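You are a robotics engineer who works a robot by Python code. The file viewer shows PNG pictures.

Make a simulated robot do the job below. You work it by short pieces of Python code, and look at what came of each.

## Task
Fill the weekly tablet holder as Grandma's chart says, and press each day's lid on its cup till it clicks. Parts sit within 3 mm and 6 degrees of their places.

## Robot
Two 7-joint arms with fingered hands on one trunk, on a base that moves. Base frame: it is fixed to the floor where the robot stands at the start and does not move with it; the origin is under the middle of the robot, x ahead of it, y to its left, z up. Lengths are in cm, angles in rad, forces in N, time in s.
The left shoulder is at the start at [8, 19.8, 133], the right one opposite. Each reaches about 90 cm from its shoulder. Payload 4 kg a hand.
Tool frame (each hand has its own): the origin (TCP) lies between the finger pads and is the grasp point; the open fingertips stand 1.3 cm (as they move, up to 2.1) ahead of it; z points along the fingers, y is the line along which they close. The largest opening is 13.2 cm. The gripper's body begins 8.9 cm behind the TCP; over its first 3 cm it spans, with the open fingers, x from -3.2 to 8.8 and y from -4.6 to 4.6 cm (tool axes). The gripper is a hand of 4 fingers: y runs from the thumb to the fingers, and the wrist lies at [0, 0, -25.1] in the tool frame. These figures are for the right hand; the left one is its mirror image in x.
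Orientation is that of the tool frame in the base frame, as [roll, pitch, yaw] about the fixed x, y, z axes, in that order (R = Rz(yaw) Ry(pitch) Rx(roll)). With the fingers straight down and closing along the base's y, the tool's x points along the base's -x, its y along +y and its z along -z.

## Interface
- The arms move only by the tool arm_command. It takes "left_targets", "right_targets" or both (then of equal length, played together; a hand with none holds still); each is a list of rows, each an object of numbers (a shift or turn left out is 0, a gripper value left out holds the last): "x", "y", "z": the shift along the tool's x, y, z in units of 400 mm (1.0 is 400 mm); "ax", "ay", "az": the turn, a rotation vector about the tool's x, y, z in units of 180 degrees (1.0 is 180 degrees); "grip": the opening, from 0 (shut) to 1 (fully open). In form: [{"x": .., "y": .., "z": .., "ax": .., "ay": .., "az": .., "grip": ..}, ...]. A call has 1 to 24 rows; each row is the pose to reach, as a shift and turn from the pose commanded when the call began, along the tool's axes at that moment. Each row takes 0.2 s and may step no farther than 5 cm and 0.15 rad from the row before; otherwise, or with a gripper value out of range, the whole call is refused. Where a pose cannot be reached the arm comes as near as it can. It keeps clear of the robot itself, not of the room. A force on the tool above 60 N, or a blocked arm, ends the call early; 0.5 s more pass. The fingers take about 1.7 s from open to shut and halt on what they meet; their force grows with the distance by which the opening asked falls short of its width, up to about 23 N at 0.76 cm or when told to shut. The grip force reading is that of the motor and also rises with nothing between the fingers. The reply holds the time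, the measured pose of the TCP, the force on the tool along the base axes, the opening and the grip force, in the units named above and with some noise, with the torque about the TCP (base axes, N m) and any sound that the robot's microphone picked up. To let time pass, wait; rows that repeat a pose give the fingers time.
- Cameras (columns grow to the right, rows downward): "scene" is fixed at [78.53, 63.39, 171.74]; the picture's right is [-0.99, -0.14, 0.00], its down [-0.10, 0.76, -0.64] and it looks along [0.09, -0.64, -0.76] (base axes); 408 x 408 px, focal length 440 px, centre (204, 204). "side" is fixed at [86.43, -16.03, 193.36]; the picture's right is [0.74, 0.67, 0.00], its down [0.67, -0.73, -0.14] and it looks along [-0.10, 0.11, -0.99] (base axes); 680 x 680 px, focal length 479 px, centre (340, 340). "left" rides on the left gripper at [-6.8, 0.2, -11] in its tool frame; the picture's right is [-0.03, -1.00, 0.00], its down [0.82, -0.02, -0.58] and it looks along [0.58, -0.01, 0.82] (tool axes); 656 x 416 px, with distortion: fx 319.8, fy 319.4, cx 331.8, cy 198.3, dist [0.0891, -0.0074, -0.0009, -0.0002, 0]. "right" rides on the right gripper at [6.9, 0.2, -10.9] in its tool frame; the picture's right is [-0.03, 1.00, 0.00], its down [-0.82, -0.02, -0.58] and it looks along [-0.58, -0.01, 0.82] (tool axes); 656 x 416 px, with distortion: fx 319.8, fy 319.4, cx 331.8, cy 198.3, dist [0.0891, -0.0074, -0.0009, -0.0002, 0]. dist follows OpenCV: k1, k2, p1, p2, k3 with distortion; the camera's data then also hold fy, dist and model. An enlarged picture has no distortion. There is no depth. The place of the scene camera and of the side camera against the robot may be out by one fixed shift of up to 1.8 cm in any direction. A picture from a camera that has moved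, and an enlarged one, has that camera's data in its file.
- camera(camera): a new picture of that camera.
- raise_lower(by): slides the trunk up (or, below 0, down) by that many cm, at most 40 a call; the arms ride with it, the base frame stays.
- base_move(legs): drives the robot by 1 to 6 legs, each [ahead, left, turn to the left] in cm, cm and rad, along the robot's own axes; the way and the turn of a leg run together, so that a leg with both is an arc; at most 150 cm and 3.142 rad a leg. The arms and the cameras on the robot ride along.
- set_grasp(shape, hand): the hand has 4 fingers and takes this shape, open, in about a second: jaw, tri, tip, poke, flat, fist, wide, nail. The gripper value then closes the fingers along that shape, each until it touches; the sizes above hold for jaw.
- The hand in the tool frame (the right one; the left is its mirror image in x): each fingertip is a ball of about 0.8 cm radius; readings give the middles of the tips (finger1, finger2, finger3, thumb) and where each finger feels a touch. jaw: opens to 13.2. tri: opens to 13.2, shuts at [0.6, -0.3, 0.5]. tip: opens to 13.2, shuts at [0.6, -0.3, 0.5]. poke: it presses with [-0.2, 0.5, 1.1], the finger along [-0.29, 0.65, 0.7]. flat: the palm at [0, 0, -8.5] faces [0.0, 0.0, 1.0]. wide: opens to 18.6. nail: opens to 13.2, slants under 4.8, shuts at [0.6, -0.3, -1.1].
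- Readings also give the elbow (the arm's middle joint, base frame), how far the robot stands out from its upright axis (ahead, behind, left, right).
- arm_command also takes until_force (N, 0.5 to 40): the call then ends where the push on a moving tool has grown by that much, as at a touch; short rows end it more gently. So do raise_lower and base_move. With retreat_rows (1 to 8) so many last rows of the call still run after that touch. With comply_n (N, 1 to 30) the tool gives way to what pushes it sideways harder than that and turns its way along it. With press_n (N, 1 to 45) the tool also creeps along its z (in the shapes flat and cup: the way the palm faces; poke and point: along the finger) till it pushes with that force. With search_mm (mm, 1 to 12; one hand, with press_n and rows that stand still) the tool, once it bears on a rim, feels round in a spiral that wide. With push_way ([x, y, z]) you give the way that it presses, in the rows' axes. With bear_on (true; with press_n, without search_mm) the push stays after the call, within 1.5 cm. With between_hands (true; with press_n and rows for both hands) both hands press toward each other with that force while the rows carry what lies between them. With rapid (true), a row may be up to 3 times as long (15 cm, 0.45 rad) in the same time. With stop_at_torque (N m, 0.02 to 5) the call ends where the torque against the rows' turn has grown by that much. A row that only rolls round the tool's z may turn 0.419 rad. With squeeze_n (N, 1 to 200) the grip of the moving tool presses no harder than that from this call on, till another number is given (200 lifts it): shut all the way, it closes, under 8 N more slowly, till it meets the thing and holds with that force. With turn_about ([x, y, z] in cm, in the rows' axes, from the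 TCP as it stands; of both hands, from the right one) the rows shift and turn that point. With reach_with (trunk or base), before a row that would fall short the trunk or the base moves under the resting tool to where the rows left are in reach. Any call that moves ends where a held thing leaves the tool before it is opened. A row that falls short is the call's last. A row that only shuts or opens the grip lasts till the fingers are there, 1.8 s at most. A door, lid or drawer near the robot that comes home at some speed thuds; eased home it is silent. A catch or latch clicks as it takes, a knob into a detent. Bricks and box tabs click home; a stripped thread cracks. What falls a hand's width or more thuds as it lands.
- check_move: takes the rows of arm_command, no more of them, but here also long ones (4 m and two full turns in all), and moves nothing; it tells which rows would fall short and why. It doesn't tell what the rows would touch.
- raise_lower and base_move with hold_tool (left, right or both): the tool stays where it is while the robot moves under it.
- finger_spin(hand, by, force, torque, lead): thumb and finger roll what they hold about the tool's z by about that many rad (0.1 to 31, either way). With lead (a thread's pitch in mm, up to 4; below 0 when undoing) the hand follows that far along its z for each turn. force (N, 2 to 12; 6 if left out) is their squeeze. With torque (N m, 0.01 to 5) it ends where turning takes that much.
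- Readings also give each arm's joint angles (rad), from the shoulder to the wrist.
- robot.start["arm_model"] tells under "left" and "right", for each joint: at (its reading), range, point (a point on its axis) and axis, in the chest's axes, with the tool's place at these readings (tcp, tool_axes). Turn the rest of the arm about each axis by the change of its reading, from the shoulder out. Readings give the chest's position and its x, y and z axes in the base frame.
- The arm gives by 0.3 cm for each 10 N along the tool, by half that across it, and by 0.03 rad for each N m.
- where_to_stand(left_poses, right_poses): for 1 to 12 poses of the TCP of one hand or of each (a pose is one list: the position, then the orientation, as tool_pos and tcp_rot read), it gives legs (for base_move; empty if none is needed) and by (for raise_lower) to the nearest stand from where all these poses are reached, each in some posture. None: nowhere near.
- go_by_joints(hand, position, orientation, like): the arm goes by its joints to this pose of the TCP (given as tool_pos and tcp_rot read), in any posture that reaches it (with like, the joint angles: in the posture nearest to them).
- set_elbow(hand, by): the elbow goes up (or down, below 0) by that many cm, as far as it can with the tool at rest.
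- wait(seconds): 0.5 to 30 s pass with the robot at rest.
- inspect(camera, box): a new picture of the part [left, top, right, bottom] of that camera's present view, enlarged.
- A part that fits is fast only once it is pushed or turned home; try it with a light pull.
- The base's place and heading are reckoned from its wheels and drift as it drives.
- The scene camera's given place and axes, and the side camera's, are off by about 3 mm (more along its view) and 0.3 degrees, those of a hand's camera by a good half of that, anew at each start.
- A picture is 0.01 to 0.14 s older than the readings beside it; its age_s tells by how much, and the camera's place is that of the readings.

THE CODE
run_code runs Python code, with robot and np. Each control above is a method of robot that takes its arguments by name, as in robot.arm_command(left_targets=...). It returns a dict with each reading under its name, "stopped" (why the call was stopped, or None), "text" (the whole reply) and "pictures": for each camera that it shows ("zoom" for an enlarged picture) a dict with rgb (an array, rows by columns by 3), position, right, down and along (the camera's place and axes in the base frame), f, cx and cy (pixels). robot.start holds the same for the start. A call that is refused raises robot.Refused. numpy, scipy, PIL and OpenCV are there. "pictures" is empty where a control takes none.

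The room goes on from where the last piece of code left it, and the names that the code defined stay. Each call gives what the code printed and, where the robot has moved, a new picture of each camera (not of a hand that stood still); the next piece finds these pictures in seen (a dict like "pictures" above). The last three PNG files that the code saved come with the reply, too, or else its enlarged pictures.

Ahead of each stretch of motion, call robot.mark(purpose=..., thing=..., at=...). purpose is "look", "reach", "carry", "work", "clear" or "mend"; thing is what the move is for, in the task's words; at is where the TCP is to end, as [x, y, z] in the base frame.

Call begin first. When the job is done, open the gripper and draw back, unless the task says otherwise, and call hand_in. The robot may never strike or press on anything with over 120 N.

Request:
begin()

```text
The code runs in /workdir/runs/start0.
clock: 0.0
left_tool_pos: [49.69, 5.81, 98.61]
left_tcp_rot: [3.142, -0.002, 3.141]
left_wrist_force: [-0.2, -0.7, -0.2]
left_torque: [0.01, -0.01, 0.01]
left_grip_width: 13.17
left_finger_force: 0.1
left_shape: jaw
left_fingertips: [[-1.85, 7.51, 0.48], [1.85, 7.46, 0.51], [1.8, -7.38, 0.45], [-1.75, -7.32, 0.43]]
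left_joint angles: [-0.323, -0.103, 1.257, 0.906, 1.857, 2.85, -2.534]
left_elbow: [22.23, 15.1, 112.75]
right_tool_pos: [42.18, -26.83, 98.66]
right_tcp_rot: [-3.141, -0.001, -3.141]
right_wrist_force: [0.0, -0.3, 0.6]
right_torque: [0.01, 0.01, 0.01]
right_grip_width: 13.19
right_finger_force: 0.1
right_shape: jaw
right_fingertips: [[1.79, 7.34, 0.48], [-1.78, 7.47, 0.48], [-1.8, -7.39, 0.46], [1.85, -7.4, 0.56]]
right_joint angles: [0.202, -0.621, 1.583, 1.098, 1.847, 2.861, 0.073]
right_elbow: [13.93, -20.81, 112.73]
trunk travel left (down, up): [-73.9, 10.1]
robot x, y, heading: [0.29, -0.06, -0.002]
stands out: [59.2, 27.5, 28.3, 35.1]
chest position: [0.24, 0.03, 133.0]
chest axes: [[1.0, 0.0, -0.0018], [0.0, 1.0, 0.0005], [0.0018, -0.0005, 1.0]]
at 0 s; pictures: scene, right, left, side
```

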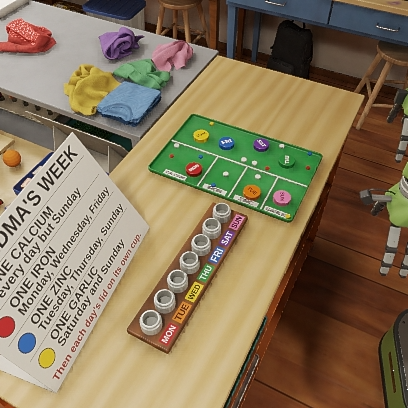

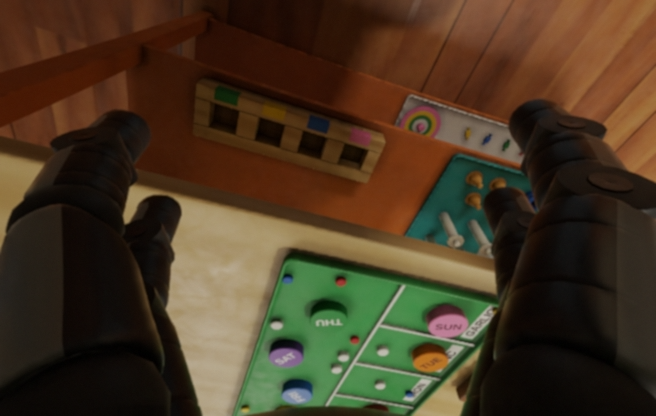

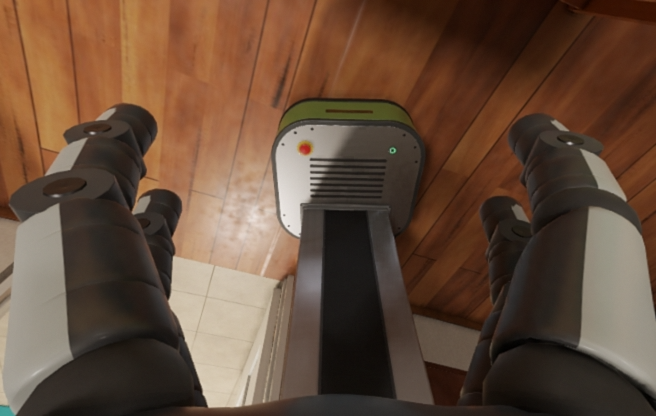

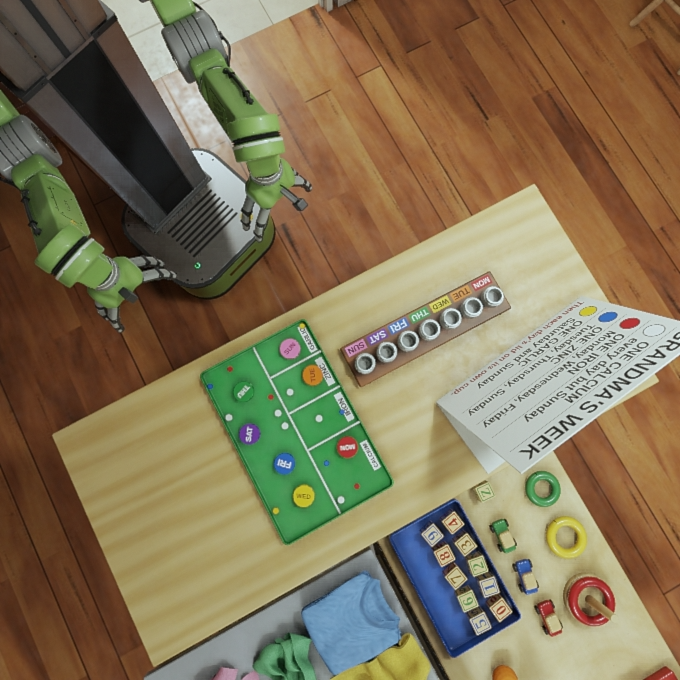

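```python
import cv2
from PIL import Image
def save(img,name): Image.fromarray(np.asarray(img).astype(np.uint8)).save(name)
print(robot.start.keys())
r=robot.inspect(camera='scene',box=[0,120,160,400]); save(r['pictures']['zoom']['rgb'],'a.png'); print(r['text'])
r=robot.inspect(camera='side',box=[430,290,680,480]); save(r['pictures']['zoom']['rgb'],'b.png'); print(r['text'])
r=robot.inspect(camera='side',box=[185,315,415,550]); save(r['pictures']['zoom']['rgb'],'c.png'); print(r['text'])
print({k:v for k,v in r['pictures']['zoom'].items() if k!='rgb'}, r['pictures']['zoom']['rgb'].shape)
for c,p in robot.start['pictures'].items(): print(c,{k:v for k,v in p.items() if k!='rgb'})
print(robot.start['arm_model'])
```

```text
dict_keys(['stopped', 'text', 'clock', 'left_tool_pos', 'left_tcp_rot', 'left_wrist_force', 'left_torque', 'left_grip_width', 'left_finger_force', 'left_shape', 'left_fingertips', 'left_joint angles', 'left_elbow', 'right_tool_pos', 'right_tcp_rot', 'right_wrist_force', 'right_torque', 'right_grip_width', 'right_finger_force', 'right_shape', 'right_fingertips', 'right_joint angles', 'right_elbow', 'trunk travel left (down, up)', 'robot x, y, heading', 'stands out', 'chest position', 'chest axes', 'pictures', 'arm_model'])
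1.46 times; it has an f, cx and cy of its own
2.72 times; it has an f, cx and cy of its own
2.89 times; it has an f, cx and cy of its own
{'position': array([ 86.43, -16.03, 193.36]), 'right': array([0.7382, 0.6745, 0.    ]), 'down': array([ 0.6674, -0.7305, -0.1449]), 'along': array([-0.0978,  0.107 , -0.9894]), 'f': 1386.4, 'cx': 455.7, 'cy': 72.3, 'age_s': 0.039} (680, 680, 3)
scene {'position': array([ 78.53,  63.39, 171.74]), 'right': array([-0.9907, -0.1359,  0.    ]), 'down': array([-0.1039,  0.7577, -0.6443]), 'along': array([ 0.0876, -0.6384, -0.7647]), 'f': 439.8, 'cx': 204.0, 'cy': 204.0, 'age_s': 0.035}
right {'position': array([ 35.37, -26.61, 109.67]), 'right': array([ 2.620e-02,  9.997e-01, -6.000e-04]), 'down': array([ 0.8166, -0.021 ,  0.5768]), 'along': array([ 0.5765, -0.0157, -0.8169]), 'f': 319.8, 'cx': 331.8, 'cy': 198.3, 'fy': 319.4, 'dist': array([ 0.0891, -0.0074, -0.0009, -0.0002,  0.    ]), 'model': 'radial', 'age_s': 0.03}
left {'position': array([ 56.48,   6.06, 109.59]), 'right': array([ 0.0238, -0.9997, -0.0011]), 'down': array([-0.8152, -0.0201,  0.5788]), 'along': array([-0.5786, -0.0129, -0.8154]), 'f': 319.8, 'cx': 331.8, 'cy': 198.3, 'fy': 319.4, 'dist': array([ 0.0891, -0.0074, -0.0009, -0.0002,  0.    ]), 'model': 'radial', 'age_s': 0.027}
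side {'position': array([ 86.43, -16.03, 193.36]), 'right': array([0.7382, 0.6745, 0.    ]), 'down': array([ 0.6674, -0.7305, -0.1449]), 'along': array([-0.0978,  0.107 , -0.9894]), 'f': 479.1, 'cx': 340.0, 'cy': 340.0, 'age_s': 0.039}
{'left': {'at': [-0.32219, -0.10245, 1.25594, 0.90513, 1.85616, 2.84977, -2.53369], 'range': [[-1.8675, 1.8675], [-1.15192, 2.16421], [-0.45379, 1.65806], [0.03491, 2.56563], [-2.86234, 2.86234], [-2.86234, 2.86234], [-3.00197, 3.00197]], 'point': [[7.74, 19.82, 10.02], [7.75, 19.82, 0.02], [6.16, 20.35, -16.69], [22.11, 15.03, -20.17], [31.89, 11.76, -18.76], [49.26, 5.96, -8.99], [49.28, 5.96, -15.99]], 'axis': [[-0.0018, 0.0005, 1.0], [-0.3167, -0.9485, -0.0001], [-0.3167, -0.9485, -0.0001], [-0.3167, -0.9485, -0.0001], [-0.837, 0.2795, -0.4705], [-0.7122, 0.4948, 0.4979], [-0.0028, 0.0005, 1.0]], 'slides': [False, False, False, False, False, False, False], 'tcp': [49.33, 5.95, -34.13], 'tool_axes': [[-1.0, -0.0001, -0.0028], [-0.0001, 1.0, -0.0005], [0.0028, -0.0005, -1.0]]}, 'right': {'at': [0.20263, -0.62081, 1.58371, 1.09834, 1.84691, 2.86025, 0.0733], 'range': [[-1.8675, 1.8675], [-1.15192, 2.16421], [-0.45379, 1.65806], [0.03491, 2.56563], [-2.86234, 2.86234], [-2.86234, 2.86234], [-3.00197, 3.00197]], 'point': [[7.74, -19.68, 10.04], [7.75, -19.69, 0.04], [-1.79, -17.73, -13.64], [13.74, -20.92, -20.25], [23.84, -22.99, -18.81], [41.75, -26.67, -9.0], [41.77, -26.68, -16.0]], 'axis': [[0.0018, -0.0005, -1.0], [-0.2013, -0.9795, 0.0001], [-0.2013, -0.9795, 0.0001], [-0.2013, -0.9795, 0.0001], [0.8632, -0.1774, 0.4727], [0.865, 0.0631, -0.4978], [0.0028, -0.0005, -1.0]], 'slides': [False, False, False, False, False, False, False], 'tcp': [41.82, -26.69, -34.13], 'tool_axes': [[-1.0, 0.0001, -0.0028], [0.0001, 1.0, -0.0005], [0.0028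, -0.0005, -1.0]]}}
at 0 s; pictures: a.png, b.png, c.png
```

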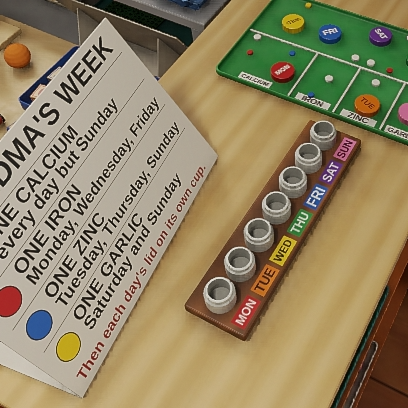

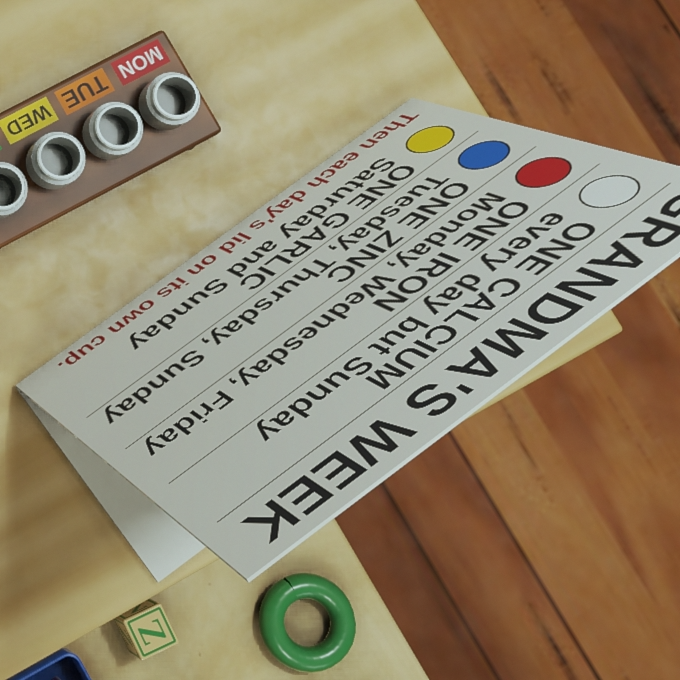

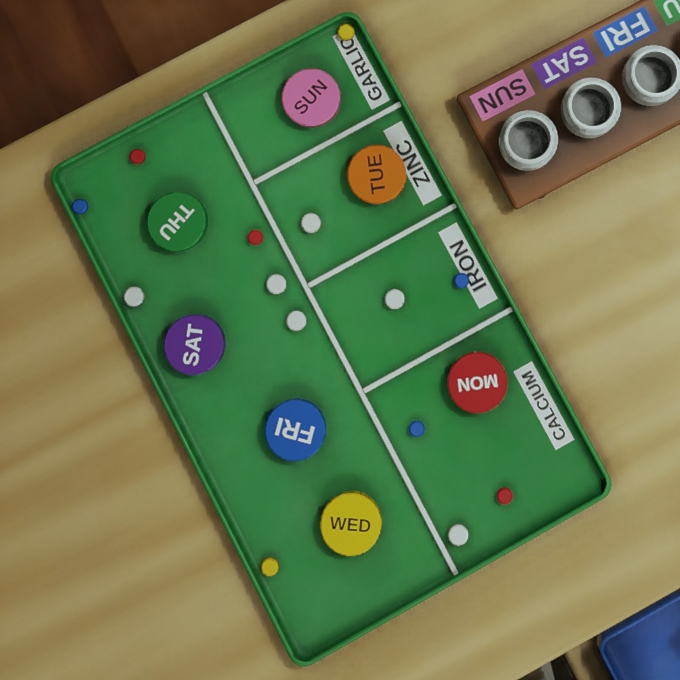

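```python
Z={}
def zoom(cam,box,name=None):
    r=robot.inspect(camera=cam,box=box); p=r['pictures']['zoom']
    if name: save(p['rgb'],name+'.png'); Z[name]=p
    return p
zoom('side',[335,255,520,400],'holder_side')
zoom('scene',[140,100,330,240],'tray_scene')
zoom('scene',[115,190,260,360],'holder_scene')
for k,p in Z.items(): print(k,p['rgb'].shape,p['f'],p['cx'],p['cy'])
```

```text
holder_side (680, 680, 3) 1761.1 18.4 385.9
tray_scene (408, 408, 3) 944.4 137.4 277.0
holder_scene (408, 408, 3) 1055.5 243.6 33.6
at 0 s; pictures: holder_side.png, tray_scene.png, holder_scene.png
```

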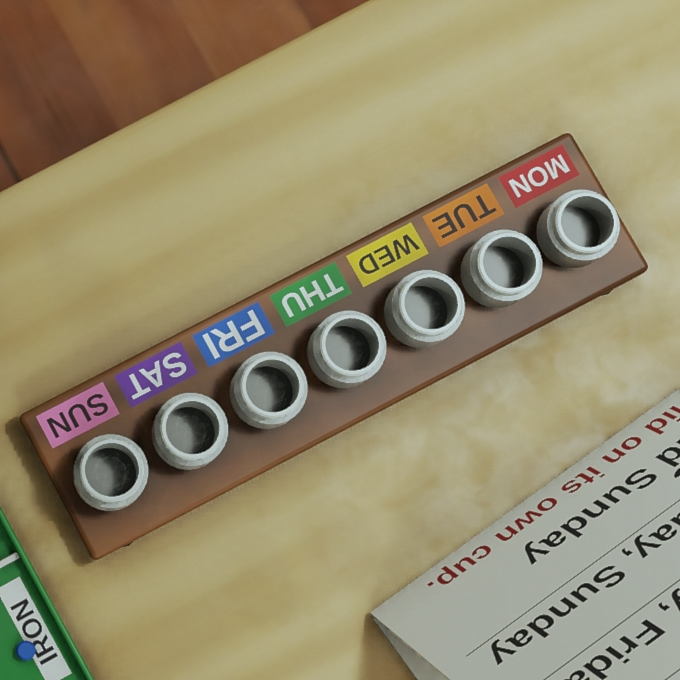

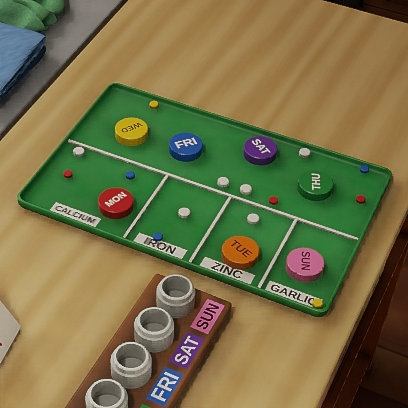

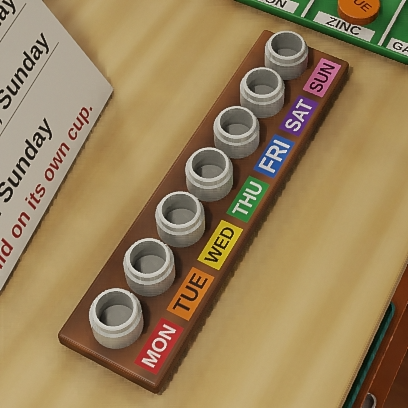

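```python
def ray(p,u,v):
    u=float(u);v=float(v)
    if 'dist' in p and p.get('dist') is not None and np.any(p['dist']):
        K=np.array([[p['f'],0,p['cx']],[0,p.get('fy',p['f']),p['cy']],[0,0,1]])
        x,y=cv2.undistortPoints(np.array([[[u,v]]]),K,np.array(p['dist']))[0,0]
    else: x,y=(u-p['cx'])/p['f'],(v-p['cy'])/p.get('fy',p['f'])
    d=x*np.array(p['right'])+y*np.array(p['down'])+np.array(p['along'])
    return np.array(p['position'],float),d/np.linalg.norm(d)
def proj(p,X):
    d=np.array(X,float)-p['position']; x,y,z=d@p['right'],d@p['down'],d@p['along']
    if 'dist' in p and p.get('dist') is not None and np.any(p['dist']):
        K=np.array([[p['f'],0,p['cx']],[0,p.get('fy',p['f']),p['cy']],[0,0,1]])
        return cv2.projectPoints(np.array([[x,y,z]]),np.zeros(3),np.zeros(3),K,np.array(p['dist']))[0][0,0]
    return np.array([p['cx']+p['f']*x/z,p['cy']+p.get('fy',p['f'])*y/z])
def onz(p,u,v,z):
    o,d=ray(p,u,v); return o+d*(z-o[2])/d[2]
def tri(rs):
    A=np.zeros((3,3));b=np.zeros(3)
    for o,d in rs:
        M=np.eye(3)-np.outer(d,d);A+=M;b+=M@o
    X=np.linalg.solve(A,b)
    return X,[float(np.linalg.norm(np.cross(X-o,d))) for o,d in rs]
np.set_printoptions(precision=2,suppress=True,linewidth=150)
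zoom('side',[185,315,415,550],'tray_side')
S=Z['tray_side'];C=Z['tray_scene'];Rr=robot.start['pictures']['right']
pts={'W1':((134,296),(304.5,152),(276,325)),'W2':((276,284),(246,188.5),(343,356)),'W3':((296,321),(223,181.5),(336,369)),'W4':((311,223),(253,218),(382,350)),'W5':((395,299),(183.5,212),(380,385)),'W6':((458,535),(78.5,151),None),
'R1':((137,157),(360,199),(341,281)),'R2':((255,238),(274,200),(354,340)),'R3':((505,496),(68,174),None),
'B1':((80,206),(364.5,169),(288,279)),'B2':((417,429),(130,175),None),'B3':((461,281),(158,236.5),(409,394)),
'Y1':((346,32),(318,302),None),'Y2':((270,566),(154,103.5),(245,408)),
'MON':((477,383),(116,200),None),'TUE':((376,175),(240,250),(431,356)),'WED':((351,524),(131,129),None),'THU':((177,222),(316,183),(328,315)),'FRI':((296,430),(186,144),(297,391)),'SAT':((195,345),(260,147),(286,353)),'SUN':((311,98),(305,262),(447,320))}
for k,(a,b,c) in pts.items():
    X,e=tri([ray(S,*a),ray(C,*b)])
    s=''
    if c: X2,e2=tri([ray(S,*a),ray(C,*b),ray(Rr,*c)]); s=f'{X2} {np.array(e2)}  scene+right {tri([ray(C,*b),ray(Rr,*c)])[0]}'
    print(k,X,np.array(e),s)
HS=Z['holder_side'];HC=Z['holder_scene']
cups={'MON':((585,223),(115,310)),'TUE':((507,263),(148,259)),'WED':((429,304),(180,211)),'THU':((350,344),(208,167)),'FRI':((271,385),(236,125)),'SAT':((192,427),(261,84)),'SUN':((112,468),(286,47))}
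for k,(a,b) in cups.items(): print(k,*tri([ray(HS,*a),ray(HC,*b)]))
zoom('side',[335,320,448,400],'a'); zoom('scene',[125,285,193,353],'b'); zoom('scene',[235,165,303,233],'c')
```

```text
W1 [ 69.13 -33.93  85.04] [0.04 0.04] [ 69.41 -33.66  86.34] [0.06 0.82 0.79]  scene+right [ 69.43 -33.62  86.34]
W2 [ 76.55 -25.89  85.  ] [0.07 0.07] [ 76.76 -25.76  86.14] [0.04 0.76 0.76]  scene+right [ 76.78 -25.75  86.13]
W3 [ 79.62 -26.9   84.89] [0.06 0.06] [ 79.8  -26.73  86.15] [0.06 0.82 0.8 ]  scene+right [ 79.83 -26.7   86.15]
W4 [ 75.34 -20.65  85.05] [0.06 0.06] [ 75.58 -20.64  86.06] [0.08 0.75 0.8 ]  scene+right [ 75.64 -20.68  86.02]
W5 [ 84.15 -20.52  85.03] [0.04 0.04] [ 84.29 -20.48  86.12] [0.08 0.75 0.79]  scene+right [ 84.37 -20.5   86.09]
W6 [ 99.53 -30.23  84.81] [0.09 0.09] 
R1 [ 61.78 -26.1   84.87] [0.01 0.01] [ 62.19 -25.9   86.1 ] [0.15 0.79 0.76]  scene+right [ 62.29 -25.85  86.06]
R2 [ 72.87 -24.44  84.83] [0.1 0.1] [ 73.14 -24.31  86.08] [0.04 0.85 0.84]  scene+right [ 73.16 -24.28  86.08]
R3 [100.21 -25.75  84.69] [0.15 0.15] 
B1 [ 61.14 -31.84  84.88] [0.05 0.05] [ 61.56 -31.53  86.23] [0.13 0.83 0.76]  scene+right [ 61.59 -31.45  86.23]
B2 [ 91.97 -26.59  84.76] [0.1 0.1] 
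B3 [ 86.93 -16.08  84.81] [0.09 0.09] [ 87.07 -16.06  85.97] [0.05 0.82 0.83]  scene+right [ 87.11 -16.05  85.96]
Y1 [67.07 -7.82 85.31] [0.1 0.1] 
Y2 [ 90.61 -41.41  84.89] [0.09 0.09] [ 90.6  -41.04  86.1 ] [0.09 0.71 0.64]  scene+right [ 90.53 -40.95  86.15]
MON [ 92.98 -20.93  85.59] [0.11 0.11] 
TUE [ 76.6  -14.51  85.58] [0.04 0.04] [ 76.78 -14.49  86.34] [0.07 0.53 0.54]  scene+right [ 76.84 -14.47  86.32]
WED [ 93.   -34.99  85.39] [0.08 0.08] 
THU [ 67.64 -27.57  85.55] [0.11 0.11] [ 67.87 -27.5   86.41] [0.04 0.62 0.64]  scene+right [ 67.85 -27.52  86.41]
FRI [ 85.2  -32.75  85.58] [0.12 0.12] [ 85.26 -32.6   86.48] [0.06 0.6  0.58]  scene+right [ 85.19 -32.58  86.51]
SAT [ 75.21 -33.33  85.74] [0.08 0.08] [ 75.35 -33.19  86.58] [0.03 0.56 0.56]  scene+right [ 75.31 -33.18  86.6 ]
SUN [ 68.73 -13.53  85.69] [0.07 0.07] [ 68.99 -13.6   86.38] [0.1  0.58 0.66]  scene+right [ 69.05 -13.64  86.34]
MON [94.68 25.84 88.95] [0.08934746141407264, 0.08934746141408728]
TUE [92.82 20.77 88.91] [0.05168491825281589, 0.051684918252835214]
WED [90.94 15.67 88.88] [0.08912989396196487, 0.0891298939619686]
THU [89.11 10.63 88.78] [0.0038500098436520976, 0.0038500098436486546]
FRI [87.23  5.55 88.74] [0.023154304058454263, 0.02315430405846235]
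SAT [85.44  0.43 88.89] [0.0006631205687327364, 0.0006631205687063156]
SUN [83.53 -4.62 88.86] [0.01789882289206829, 0.017898822892058224]
at 0 s; pictures: a.png, b.png, c.png
```

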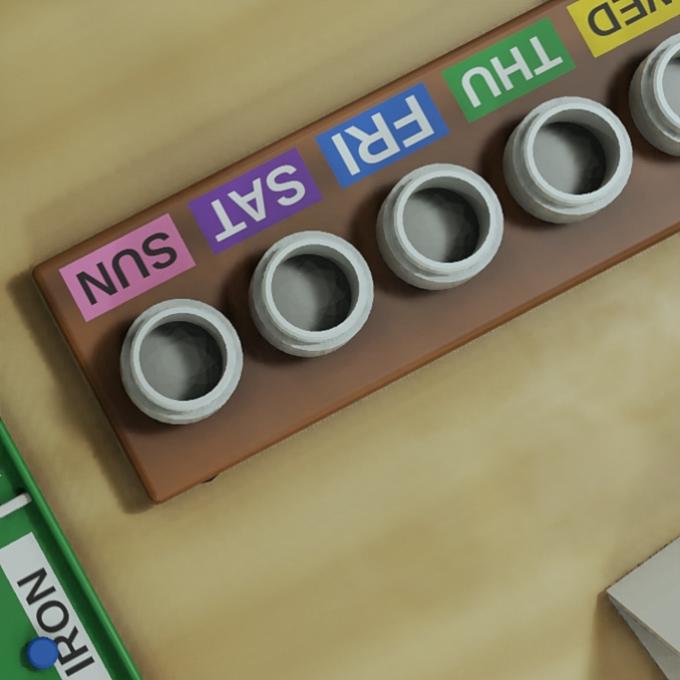

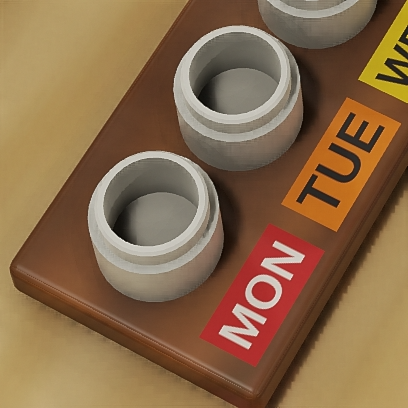

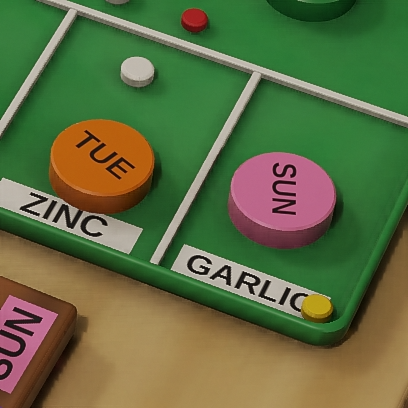

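```python
side0=robot.start['pictures']['side']; scene0=robot.start['pictures']['scene']
for n,uv in dict(tl=(53,434),tr=(533,184),far=(152,665),farR=(658,381)).items(): print(n,onz(side0,*uv,84.2))
print('chart bottom right',tri([ray(side0,437,405),ray(scene0,149,234)]))
print('chart top right',tri([ray(side0,521,473),ray(scene0,73,132)]))
print('chart bottom left',tri([ray(side0,581,296),ray(scene0,56,393)]))
print('table corner',tri([ray(side0,53,434),ray(scene0,363,96)]))
print('table corner far',tri([ray(side0,152,665),ray(scene0,218,55)]))
zoom('right',[230,235,500,416],'r0'); zoom('side',[260,305,330,375],'b'); zoom('side',[80,150,330,345],'c')
```

```text
tl [ 42.56 -63.26  84.2 ]
tr [84.38 55.4  84.2 ]
far [ 92.98 -81.59  84.2 ]
farR [135.39  37.6   84.2 ]
chart bottom right (array([101.75,  -0.1 ,  81.61]), [0.4290426937133956, 0.4290426937134058])
chart top right (array([115.62,  -3.32, 110.85]), [0.15644494395776712, 0.15644494395780448])
chart bottom left (array([110.01,  41.09,  84.74]), [0.040798468150426946, 0.040798468150436404])
table corner (array([ 42.71, -63.37,  83.84]), [0.2781766492625089, 0.27817664926250063])
table corner far (array([ 93.16, -82.06,  83.38]), [0.13011400029587036, 0.13011400029590495])
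at 0 s; pictures: r0.png, b.png, c.png
```

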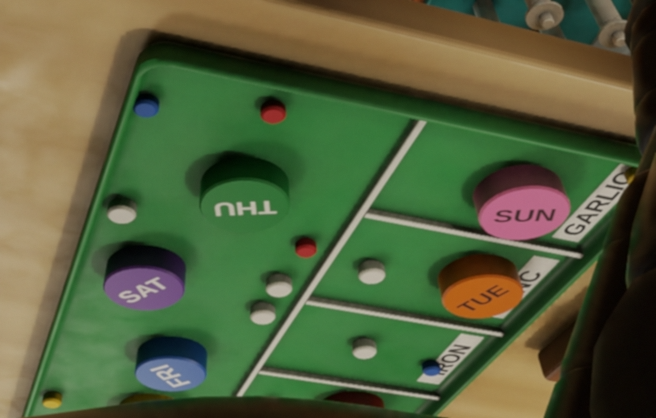

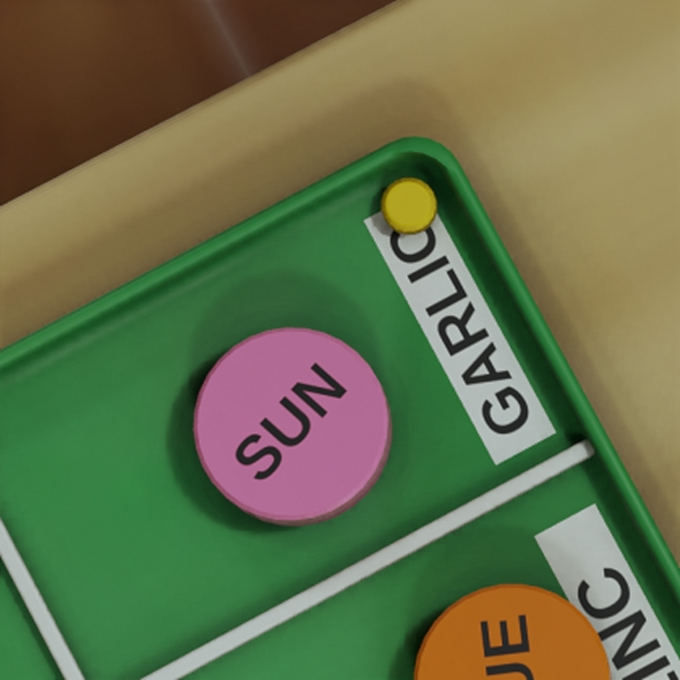

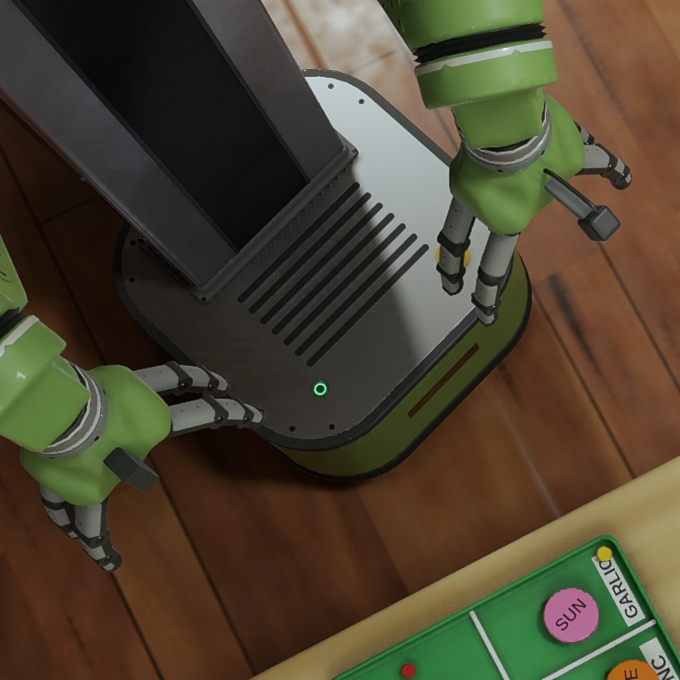

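```python
from scipy.optimize import least_squares
R0=Z['r0']
obs={'W1':(121,212),'W2':(278,286),'W3':(262,314),'W4':(371,272),'W5':(364,350),'R1':(273,112),'R2':(305,248),'B1':(146,105),'B3':(430,369),'Y2':(52,400),'TUE':(481,297),'THU':(245,204),'FRI':(171,374),'SAT':(144,288),'SUN':(524,213)}
P0={k:tri([ray(S,*a),ray(C,*b)])[0] for k,(a,b,c) in pts.items()}
def res(s): return np.concatenate([proj(R0,P0[k]+s)-np.array(uv) for k,uv in obs.items()])
o=least_squares(res,np.zeros(3)); print(o.x,o.fun.reshape(-1,2).T)
from scipy.spatial.transform import Rotation as Rot
def Rm(rpy): return Rot.from_euler('xyz',rpy).as_matrix()
st=robot.start
img=Z['c']['rgb'].copy()
for h in ['left','right']:
    R=Rm(st[h+'_tcp_rot']);p=np.array(st[h+'_tool_pos'])
    for t in st[h+'_fingertips']:
        X=p+R@np.array(t); uv=proj(Z['c'],X-o.x); print(h,X,uv); cv2.circle(img,tuple(int(round(x)) for x in uv),3,(255,0,0),-1)
    uv=proj(Z['c'],st['pictures'][h]['position']-o.x); cv2.circle(img,tuple(int(round(x)) for x in uv),3,(0,0,255),-1)
save(img,'a.png')
for uv in [(335,480),(525,330),(430,420)]: print([onz(Z['c'],*uv,z) for z in (5,15)])
zoom('right',[0,0,656,416],'b')
```

```text
[ 1.44 -0.33  1.25] [[ 0.46  0.45 -0.37  1.05  0.98 -1.28 -0.45 -0.12  0.68 -0.54  0.21 -1.06 -0.31  0.31  0.4 ]
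 [ 0.8   1.15 -0.83  3.15  1.55  0.53 -0.67  0.45 -1.07 -0.6  -2.01 -1.6  -3.04  0.93  0.65]]
left [51.54 13.32 98.12] [620.51 184.17]
left [47.84 13.27 98.1 ] [585.71 154.79]
left [47.88 -1.57 98.17] [454.85 287.84]
left [51.43 -1.51 98.18] [488.43 316.91]
right [ 40.39 -19.49  98.18] [221.49 389.87]
right [ 43.96 -19.36  98.17] [255.59 419.18]
right [ 43.98 -34.22  98.2 ] [114.78 561.22]
right [ 40.33 -34.23  98.11] [ 81.64 529.34]
[array([ 15.91, -20.48,   5.  ]), array([ 19.65, -20.24,  15.  ])]
[array([20.73, 15.22,  5.  ]), array([24.21, 13.56, 15.  ])]
[array([19.9 , -4.44,  5.  ]), array([23.44, -5.05, 15.  ])]
at 0 s; pictures: a.png, b.png
```

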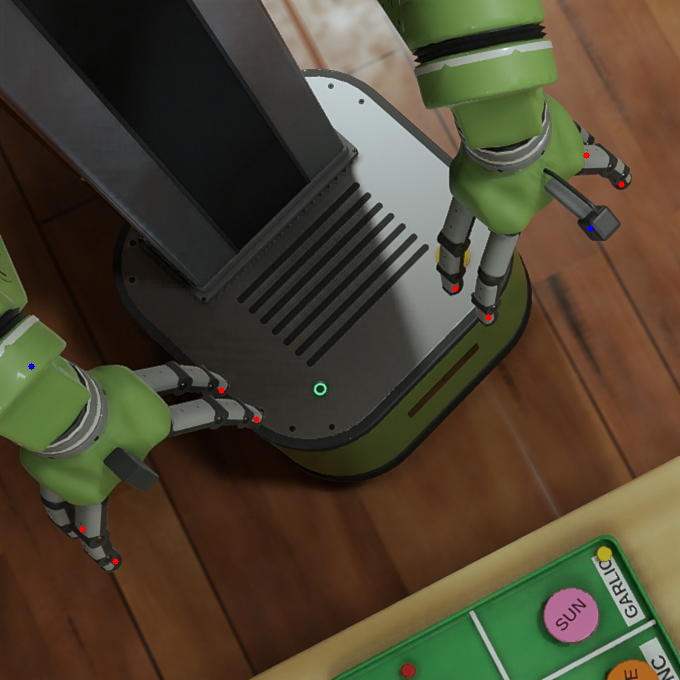

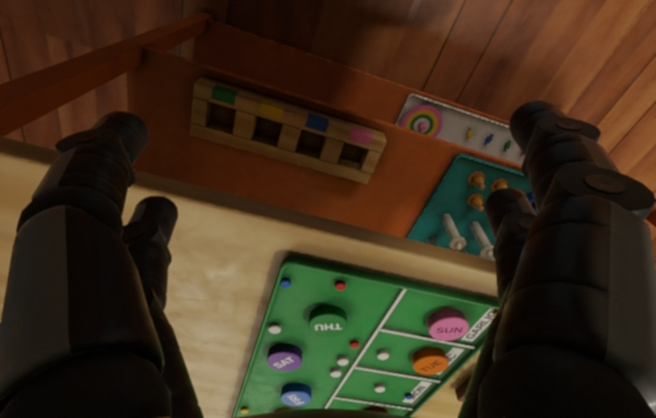

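```python
SH=np.array([1.25,-0.3,1.2])
AM=robot.start['arm_model']
def fk(h,q,full=False):
    m=AM[h];R=np.eye(3);t=np.zeros(3);P=[]
    for i in range(7):
        p=np.array(m['point'][i]);a=np.array(m['axis'][i]);a/=np.linalg.norm(a)
        P.append(R@p+t)
        Ri=Rot.from_rotvec(a*(q[i]-m['at'][i])).as_matrix()
        t=t+R@(p-Ri@p);R=R@Ri
    X=R@np.array(m['tcp'])+t;RT=R@np.array(m['tool_axes']).T
    return (X,RT,P) if full else (X,RT)
def ik(h,X,RT,q0=None):
    m=AM[h];lo,hi=np.array(m['range']).T
    q0=np.clip(np.array(m['at'] if q0 is None else q0,float),lo+1e-3,hi-1e-3)
    def f(q):
        x,r=fk(h,q);return np.concatenate([x-X,20*Rot.from_matrix(r@RT.T).as_rotvec(),0.01*(q-q0)])
    o=least_squares(f,q0,bounds=(lo,hi));return o.x,np.linalg.norm(o.fun[:6])
def down(yaw): return Rm([np.pi,0,yaw])
for dz in (-47,-40,-35,-30,-25):
    out=[]
    for r in (20,25,30,40,50,56,58,60,62,64,66):
        q,e=ik('right',np.array([7.75+r,-19.7,dz]),down(np.pi)); P=fk('right',q,True)[2]
        out.append(f'{r}:{e:.1f}({min(p[2] for p in P[2:5])-dz:.0f})')
    print(dz,*out)
n=np.array([0.943,-0.332,0]);l=np.array([0.332,0.943,0])
T0={k:v+SH for k,v in P0.items()}
CUP0={k:tri([ray(HS,*a),ray(HC,*b)])[0]+SH for k,(a,b) in cups.items()}
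for k,v in list(T0.items())+[('c'+k,v) for k,v in CUP0.items()]: print(k,v,round(v@n,1),round(v@l,1))
poses=[list(T0[k])+[np.pi,0,np.pi] for k in ('W6','R3','Y2','B1','Y1')]+[list(CUP0[k]+[0,0,3])+[np.pi,0,np.pi] for k in ('MON','SUN')]
poses=[[float(x) for x in p] for p in poses]
print(robot.where_to_stand(right_poses=poses)['text'])
posesL=[p[:5]+[0.0] for p in poses]
print(robot.where_to_stand(left_poses=posesL)['text'])
# shelf edge under the table
for uv in [(212,22),(300,60),(500,117)]: print([np.round(onz(Z['b'],*uv,z)@n,1) for z in (0,10,20,30)])
```

```text
-47 20:0.0(20) 25:0.0(19) 30:0.0(19) 40:0.0(20) 50:0.0(22) 56:0.0(24) 58:0.0(26) 60:0.0(27) 62:0.7(30) 64:1.9(30) 66:3.2(30)
-40 20:0.0(15) 25:0.0(15) 30:0.0(15) 40:0.0(16) 50:0.0(18) 56:0.0(21) 58:0.0(22) 60:0.0(23) 62:0.0(25) 64:0.6(28) 66:1.9(28)
-35 20:1.0(12) 25:0.0(14) 30:0.0(14) 40:0.0(14) 50:0.0(16) 56:0.0(18) 58:0.0(19) 60:0.0(21) 62:0.0(22) 64:0.0(26) 66:1.3(26)
-30 20:4.0(7) 25:2.2(10) 30:2.3(10) 40:0.4(13) 50:0.0(14) 56:0.0(16) 58:0.0(17) 60:0.0(19) 62:0.0(20) 64:0.0(22) 66:0.9(24)
-25 20:6.8(2) 25:5.2(5) 30:5.0(5) 40:3.5(8) 50:0.0(9) 56:0.0(12) 58:0.0(13) 60:0.0(15) 62:0.0(17) 64:0.0(20) 66:0.8(23)
W1 [ 70.38 -34.23  86.24] 77.7 -8.9
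W2 [ 77.8  -26.19  86.2 ] 82.1 1.1
W3 [ 80.87 -27.2   86.09] 85.3 1.2
W4 [ 76.59 -20.95  86.25] 79.2 5.7
W5 [ 85.4  -20.82  86.23] 87.4 8.7
W6 [100.78 -30.53  86.01] 105.2 4.7
R1 [ 63.03 -26.4   86.07] 68.2 -4.0
R2 [ 74.12 -24.74  86.03] 78.1 1.3
R3 [101.46 -26.05  85.89] 104.3 9.1
B1 [ 62.39 -32.14  86.08] 69.5 -9.6
B2 [ 93.22 -26.89  85.96] 96.8 5.6
B3 [ 88.18 -16.38  86.01] 88.6 13.8
Y1 [68.32 -8.12 86.51] 67.1 15.0
Y2 [ 91.86 -41.71  86.09] 100.5 -8.8
MON [ 94.23 -21.23  86.79] 95.9 11.3
TUE [ 77.85 -14.81  86.78] 78.3 11.9
WED [ 94.25 -35.29  86.59] 100.6 -2.0
THU [ 68.89 -27.87  86.75] 74.2 -3.4
FRI [ 86.45 -33.05  86.78] 92.5 -2.5
SAT [ 76.46 -33.63  86.94] 83.3 -6.3
SUN [ 69.98 -13.83  86.89] 70.6 10.2
cMON [95.93 25.54 90.15] 82.0 55.9
cTUE [94.07 20.47 90.11] 81.9 50.5
cWED [92.19 15.37 90.08] 81.8 45.1
cTHU [90.36 10.33 89.98] 81.8 39.7
cFRI [88.48  5.25 89.94] 81.7 34.3
cSAT [86.69  0.13 90.09] 81.7 28.9
cSUN [84.78 -4.92 90.06] 81.6 23.5
legs: None
by: None
legs: [[30.0, -15.0, 0.0], [0.0, 0.0, -1.047]]
by: 0.0
[np.float64(65.9), np.float64(63.8), np.float64(61.6), np.float64(59.4)]
[np.float64(68.2), np.float64(65.8), np.float64(63.5), np.float64(61.1)]
[np.float64(65.0), np.float64(62.9), np.float64(60.8), np.float64(58.7)]
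at 0 s; pictures: scene, side
```

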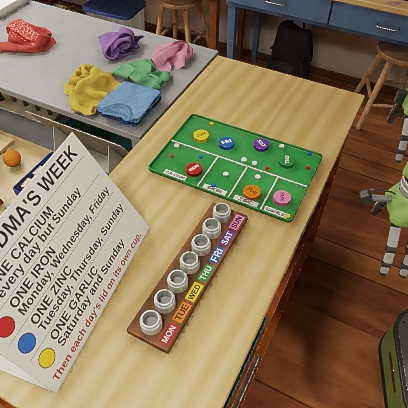

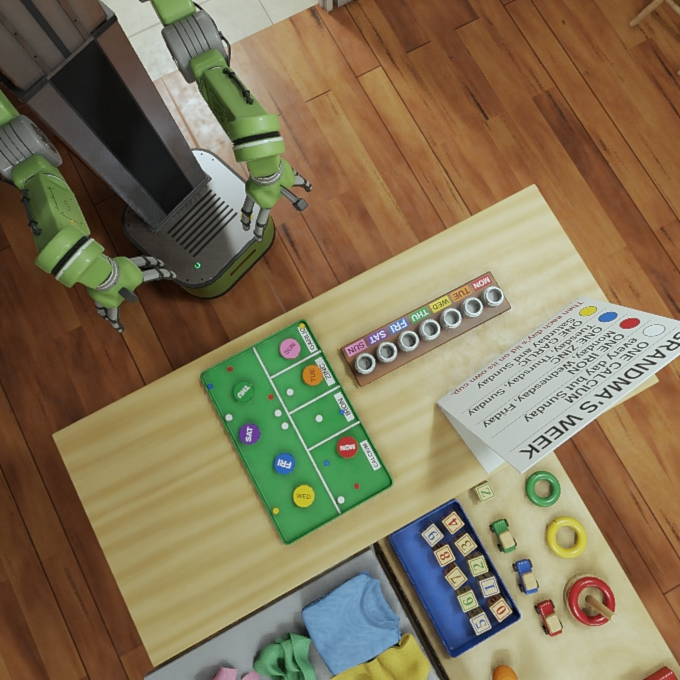

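```python
L0=robot.start['pictures']['left']
def shifted(p,s=None):
    q=dict(p);q['position']=np.array(p['position'])+(SH if s is None else s);return q
X,e=tri([ray(L0,392.5,150),ray(shifted(Z['c']),320,389)]);print('LED',X,e)
zt=X[2]
for uv in [(274,200),(273,165),(277,140),(290,125),(320,120),(350,119),(390,121),(410,128),(423,145),(426,165),(424,185)]: print(uv,onz(L0,*uv,zt-1))
for uv in [(290,108),(310,99),(350,98),(390,101),(405,108)]: print('low',uv,onz(L0,*uv,5))
def rows_for(p0,R0,poses,grips=None):
    rows=[]
    for i,(p,R) in enumerate(poses):
        d=R0.T@(np.array(p)-p0)/40.; a=Rot.from_matrix(R0.T@R).as_rotvec()/np.pi
        row=dict(x=float(d[0]),y=float(d[1]),z=float(d[2]),ax=float(a[0]),ay=float(a[1]),az=float(a[2]))
        if grips is not None and grips[i] is not None: row['grip']=float(grips[i])
        rows.append(row)
    return rows
def Rz(a): return Rot.from_euler('z',a).as_matrix()
def test(h,sh_uv,theta,keys):
    head=np.arctan2(n[1],n[0])+np.radians(theta)
    sh=sh_uv[0]*n+sh_uv[1]*l
    c=sh-Rz(head)@np.array([7.75,19.8 if h=='left' else -19.8,0])
    print(h,'centre',c,'u',round(c@n,1),'heading',round(head,3))
    for k in keys:
        X=(T0[k]+[0,0,-1] if k in T0 else CUP0[k[1:]]+[0,0,0])
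        Xr=Rz(-head)@(X-c)
        s0=np.array([7.75,19.8 if h=='left' else -19.8,0]);d=Xr-s0;az=np.arctan2(d[1],d[0])
        R=down(np.pi) if h=='right' else down(az+np.pi*0.75)
        rows=rows_for(np.array(st[h+'_tool_pos']),Rm(st[h+'_tcp_rot']),[(Xr,R)])
        t=robot.check_move(**{h+'_targets':rows})['text']
        print('  ',k,Xr,round(np.hypot(*d[:2]),1),round(np.degrees(az)),t[:260].replace('\n',' | '))
keys=['W6','R3','Y2','B1','R1','Y1','SUN','cMON','cSUN']
test('right',(46,9),35,keys)
test('left',(46,9),-35,keys)
zoom('left',[250,80,450,260],'a')
```

```text
LED [ 13.47 -12.8   23.83] [0.10262672531944306, 0.1026267253194376]
(274, 200) [-6.25 23.92 22.83]
(273, 165) [ 7.08 23.13 22.83]
(277, 140) [15.49 21.24 22.83]
(290, 125) [20.22 17.19 22.83]
(320, 120) [21.93  8.66 22.83]
(350, 119) [22.43  0.22 22.83]
(390, 121) [ 22.06 -11.08  22.83]
(410, 128) [ 20.07 -17.03  22.83]
(423, 145) [ 14.86 -21.74  22.83]
(426, 165) [  8.18 -23.95  22.83]
(424, 185) [  0.87 -24.75  22.83]
low (290, 108) [18.67 19.14  5.  ]
low (310, 99) [21.83 12.46  5.  ]
low (350, 98) [22.47 -0.56  5.  ]
low (390, 101) [ 21.73 -13.67   5.  ]
low (405, 108) [ 19.5  -18.93   5.  ]
right centre [33.58 10.2   0.  ] u 28.3 heading 0.272
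   W6 [ 53.77 -57.31  85.01] 59.4 -39 every row is in reach | right fingertips at the last pose, as now bent (base frame): [[51.9, -49.8, 84.6], [55.5, -49.8, 84.6], [55.5, -64.6, 84.6], [51.9, -64.6, 84.6]]
   R3 [ 55.63 -53.17  84.89] 58.4 -35 every row is in reach | right fingertips at the last pose, as now bent (base frame): [[53.7, -45.7, 84.4], [57.3, -45.7, 84.5], [57.3, -60.5, 84.4], [53.7, -60.5, 84.4]]
   Y2 [ 42.18 -65.67  85.09] 57.4 -53 every row is in reach | right fingertips at the last pose, as now bent (base frame): [[40.3, -58.2, 84.6], [43.9, -58.2, 84.6], [43.9, -73.0, 84.6], [40.3, -73.0, 84.6]]
   B1 [ 16.36 -48.53  85.08] 30.0 -73 right hand would fall short: row 1 (row 1: the arm would meet the robot's body; short by 30.5 cm and 0.0 rad; another posture of the arm reaches the last pose; with reach_with the robot looks for a place from which the rows are in reach) | right fingertips at th
   R1 [ 18.52 -43.18  85.07] 25.7 -65 right hand would fall short: row 1 (row 1: the arm would meet the robot's body; short by 28.0 cm and 0.0 rad; another posture of the arm reaches the last pose; with reach_with the robot looks for a place from which the rows are in reach) | right fingertips at th
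   Y1 [ 28.53 -26.99  85.51] 22.0 -19 every row is in reach | right fingertips at the last pose, as now bent (base frame): [[26.6, -19.5, 85.1], [30.2, -19.5, 85.1], [30.2, -34.3, 85.1], [26.6, -34.3, 85.1]]
   SUN [ 28.6  -32.94  85.89] 24.6 -32 every row is in reach | right fingertips at the last pose, as now bent (base frame): [[26.7, -25.4, 85.4], [30.3, -25.4, 85.4], [30.3, -40.2, 85.4], [26.7, -40.2, 85.4]]
   cMON [64.18 -2.   90.15] 59.2 18 every row is in reach | right fingertips at the last pose, as now bent (base frame): [[62.3, 5.5, 89.8], [65.9, 5.5, 89.8], [65.9, -9.3, 89.8], [62.3, -9.3, 89.8]]
   cSUN [ 45.25 -28.34  90.06] 38.5 -13 every row is in reach | right fingertips at the last pose, as now bent (base frame): [[43.4, -20.8, 89.6], [47.0, -20.8, 89.6], [47.0, -35.6, 89.6], [43.4, -35.6, 89.6]]
left centre [ 25.76 -12.01   0.  ] u 28.3 heading -0.949
   W6 [58.74 50.22 85.01] 59.4 31 every row is in reach | left fingertips at the last pose, as now bent (base frame): [[62.2, 57.1, 84.7], [58.7, 57.9, 84.7], [55.1, 43.6, 84.7], [58.6, 42.7, 84.7]]
   R3 [55.48 53.38 84.89] 58.4 35 every row is in reach | left fingertips at the last pose, as now bent (base frame): [[58.4, 60.5, 84.5], [54.9, 61.1, 84.5], [52.3, 46.5, 84.5], [55.9, 45.9, 84.5]]
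   Y2 [62.63 36.46 85.09] 57.4 17 every row is in reach | left fingertips at the last pose, as now bent (base frame): [[67.6, 42.2, 84.8], [64.4, 43.9, 84.8], [57.5, 30.9, 84.7], [60.6, 29.2, 84.7]]
   B1 [37.7  18.06 85.08] 30.0 -3 every row is in reach | left fingertips at the last pose, as now bent (base frame): [[44.3, 21.7, 84.7], [41.9, 24.4, 84.7], [30.9, 14.6, 84.7], [33.3, 11.9, 84.7]]
   R1 [33.4  21.92 85.07] 25.7 5 every row is in reach | left fingertips at the last pose, as now bent (base frame): [[39.5, 26.5, 84.7], [36.7, 28.8, 84.7], [27.2, 17.5, 84.7], [29.9, 15.2, 84.7]]
   Y1 [21.62 36.87 85.51] 22.0 51 left hand would fall short: row 1 (row 1: the arm would meet the robot's body; short by 20.4 cm and 0.052 rad; another posture of the arm reaches the last pose; with reach_with the robot looks for a place from which the rows are in reach) | left fingertips at th
   SUN [27.22 34.89 85.89] 24.6 38 left hand would fall short: row 1 (row 1: the arm would meet the robot's body; short by 16.3 cm and 0.052 rad; another posture of the arm reaches the last pose; with reach_with the robot looks for a place from which the rows are in reach) | left fingertips at th
   cMON [10.32 78.92 90.15] 59.2 88 left hand would fall short: row 1 (row 1: the arm would meet the robot's body; short by 63.4 cm and 0.559 rad; another posture of the arm reaches the last pose; with reach_with the robot looks for a place from which the rows are in reach) | left fingertips at th
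   cSUN [28.6  52.12 90.06] 38.5 57 left hand would fall short: row 1 (row 1: the arm would meet the robot's body; short by 16.4 cm and 0.07 rad; another posture of the arm reaches the last pose; with reach_with the robot looks for a place from which the rows are in reach) | left fingertips at the
at 0 s; pictures: scene, side, a.png
```

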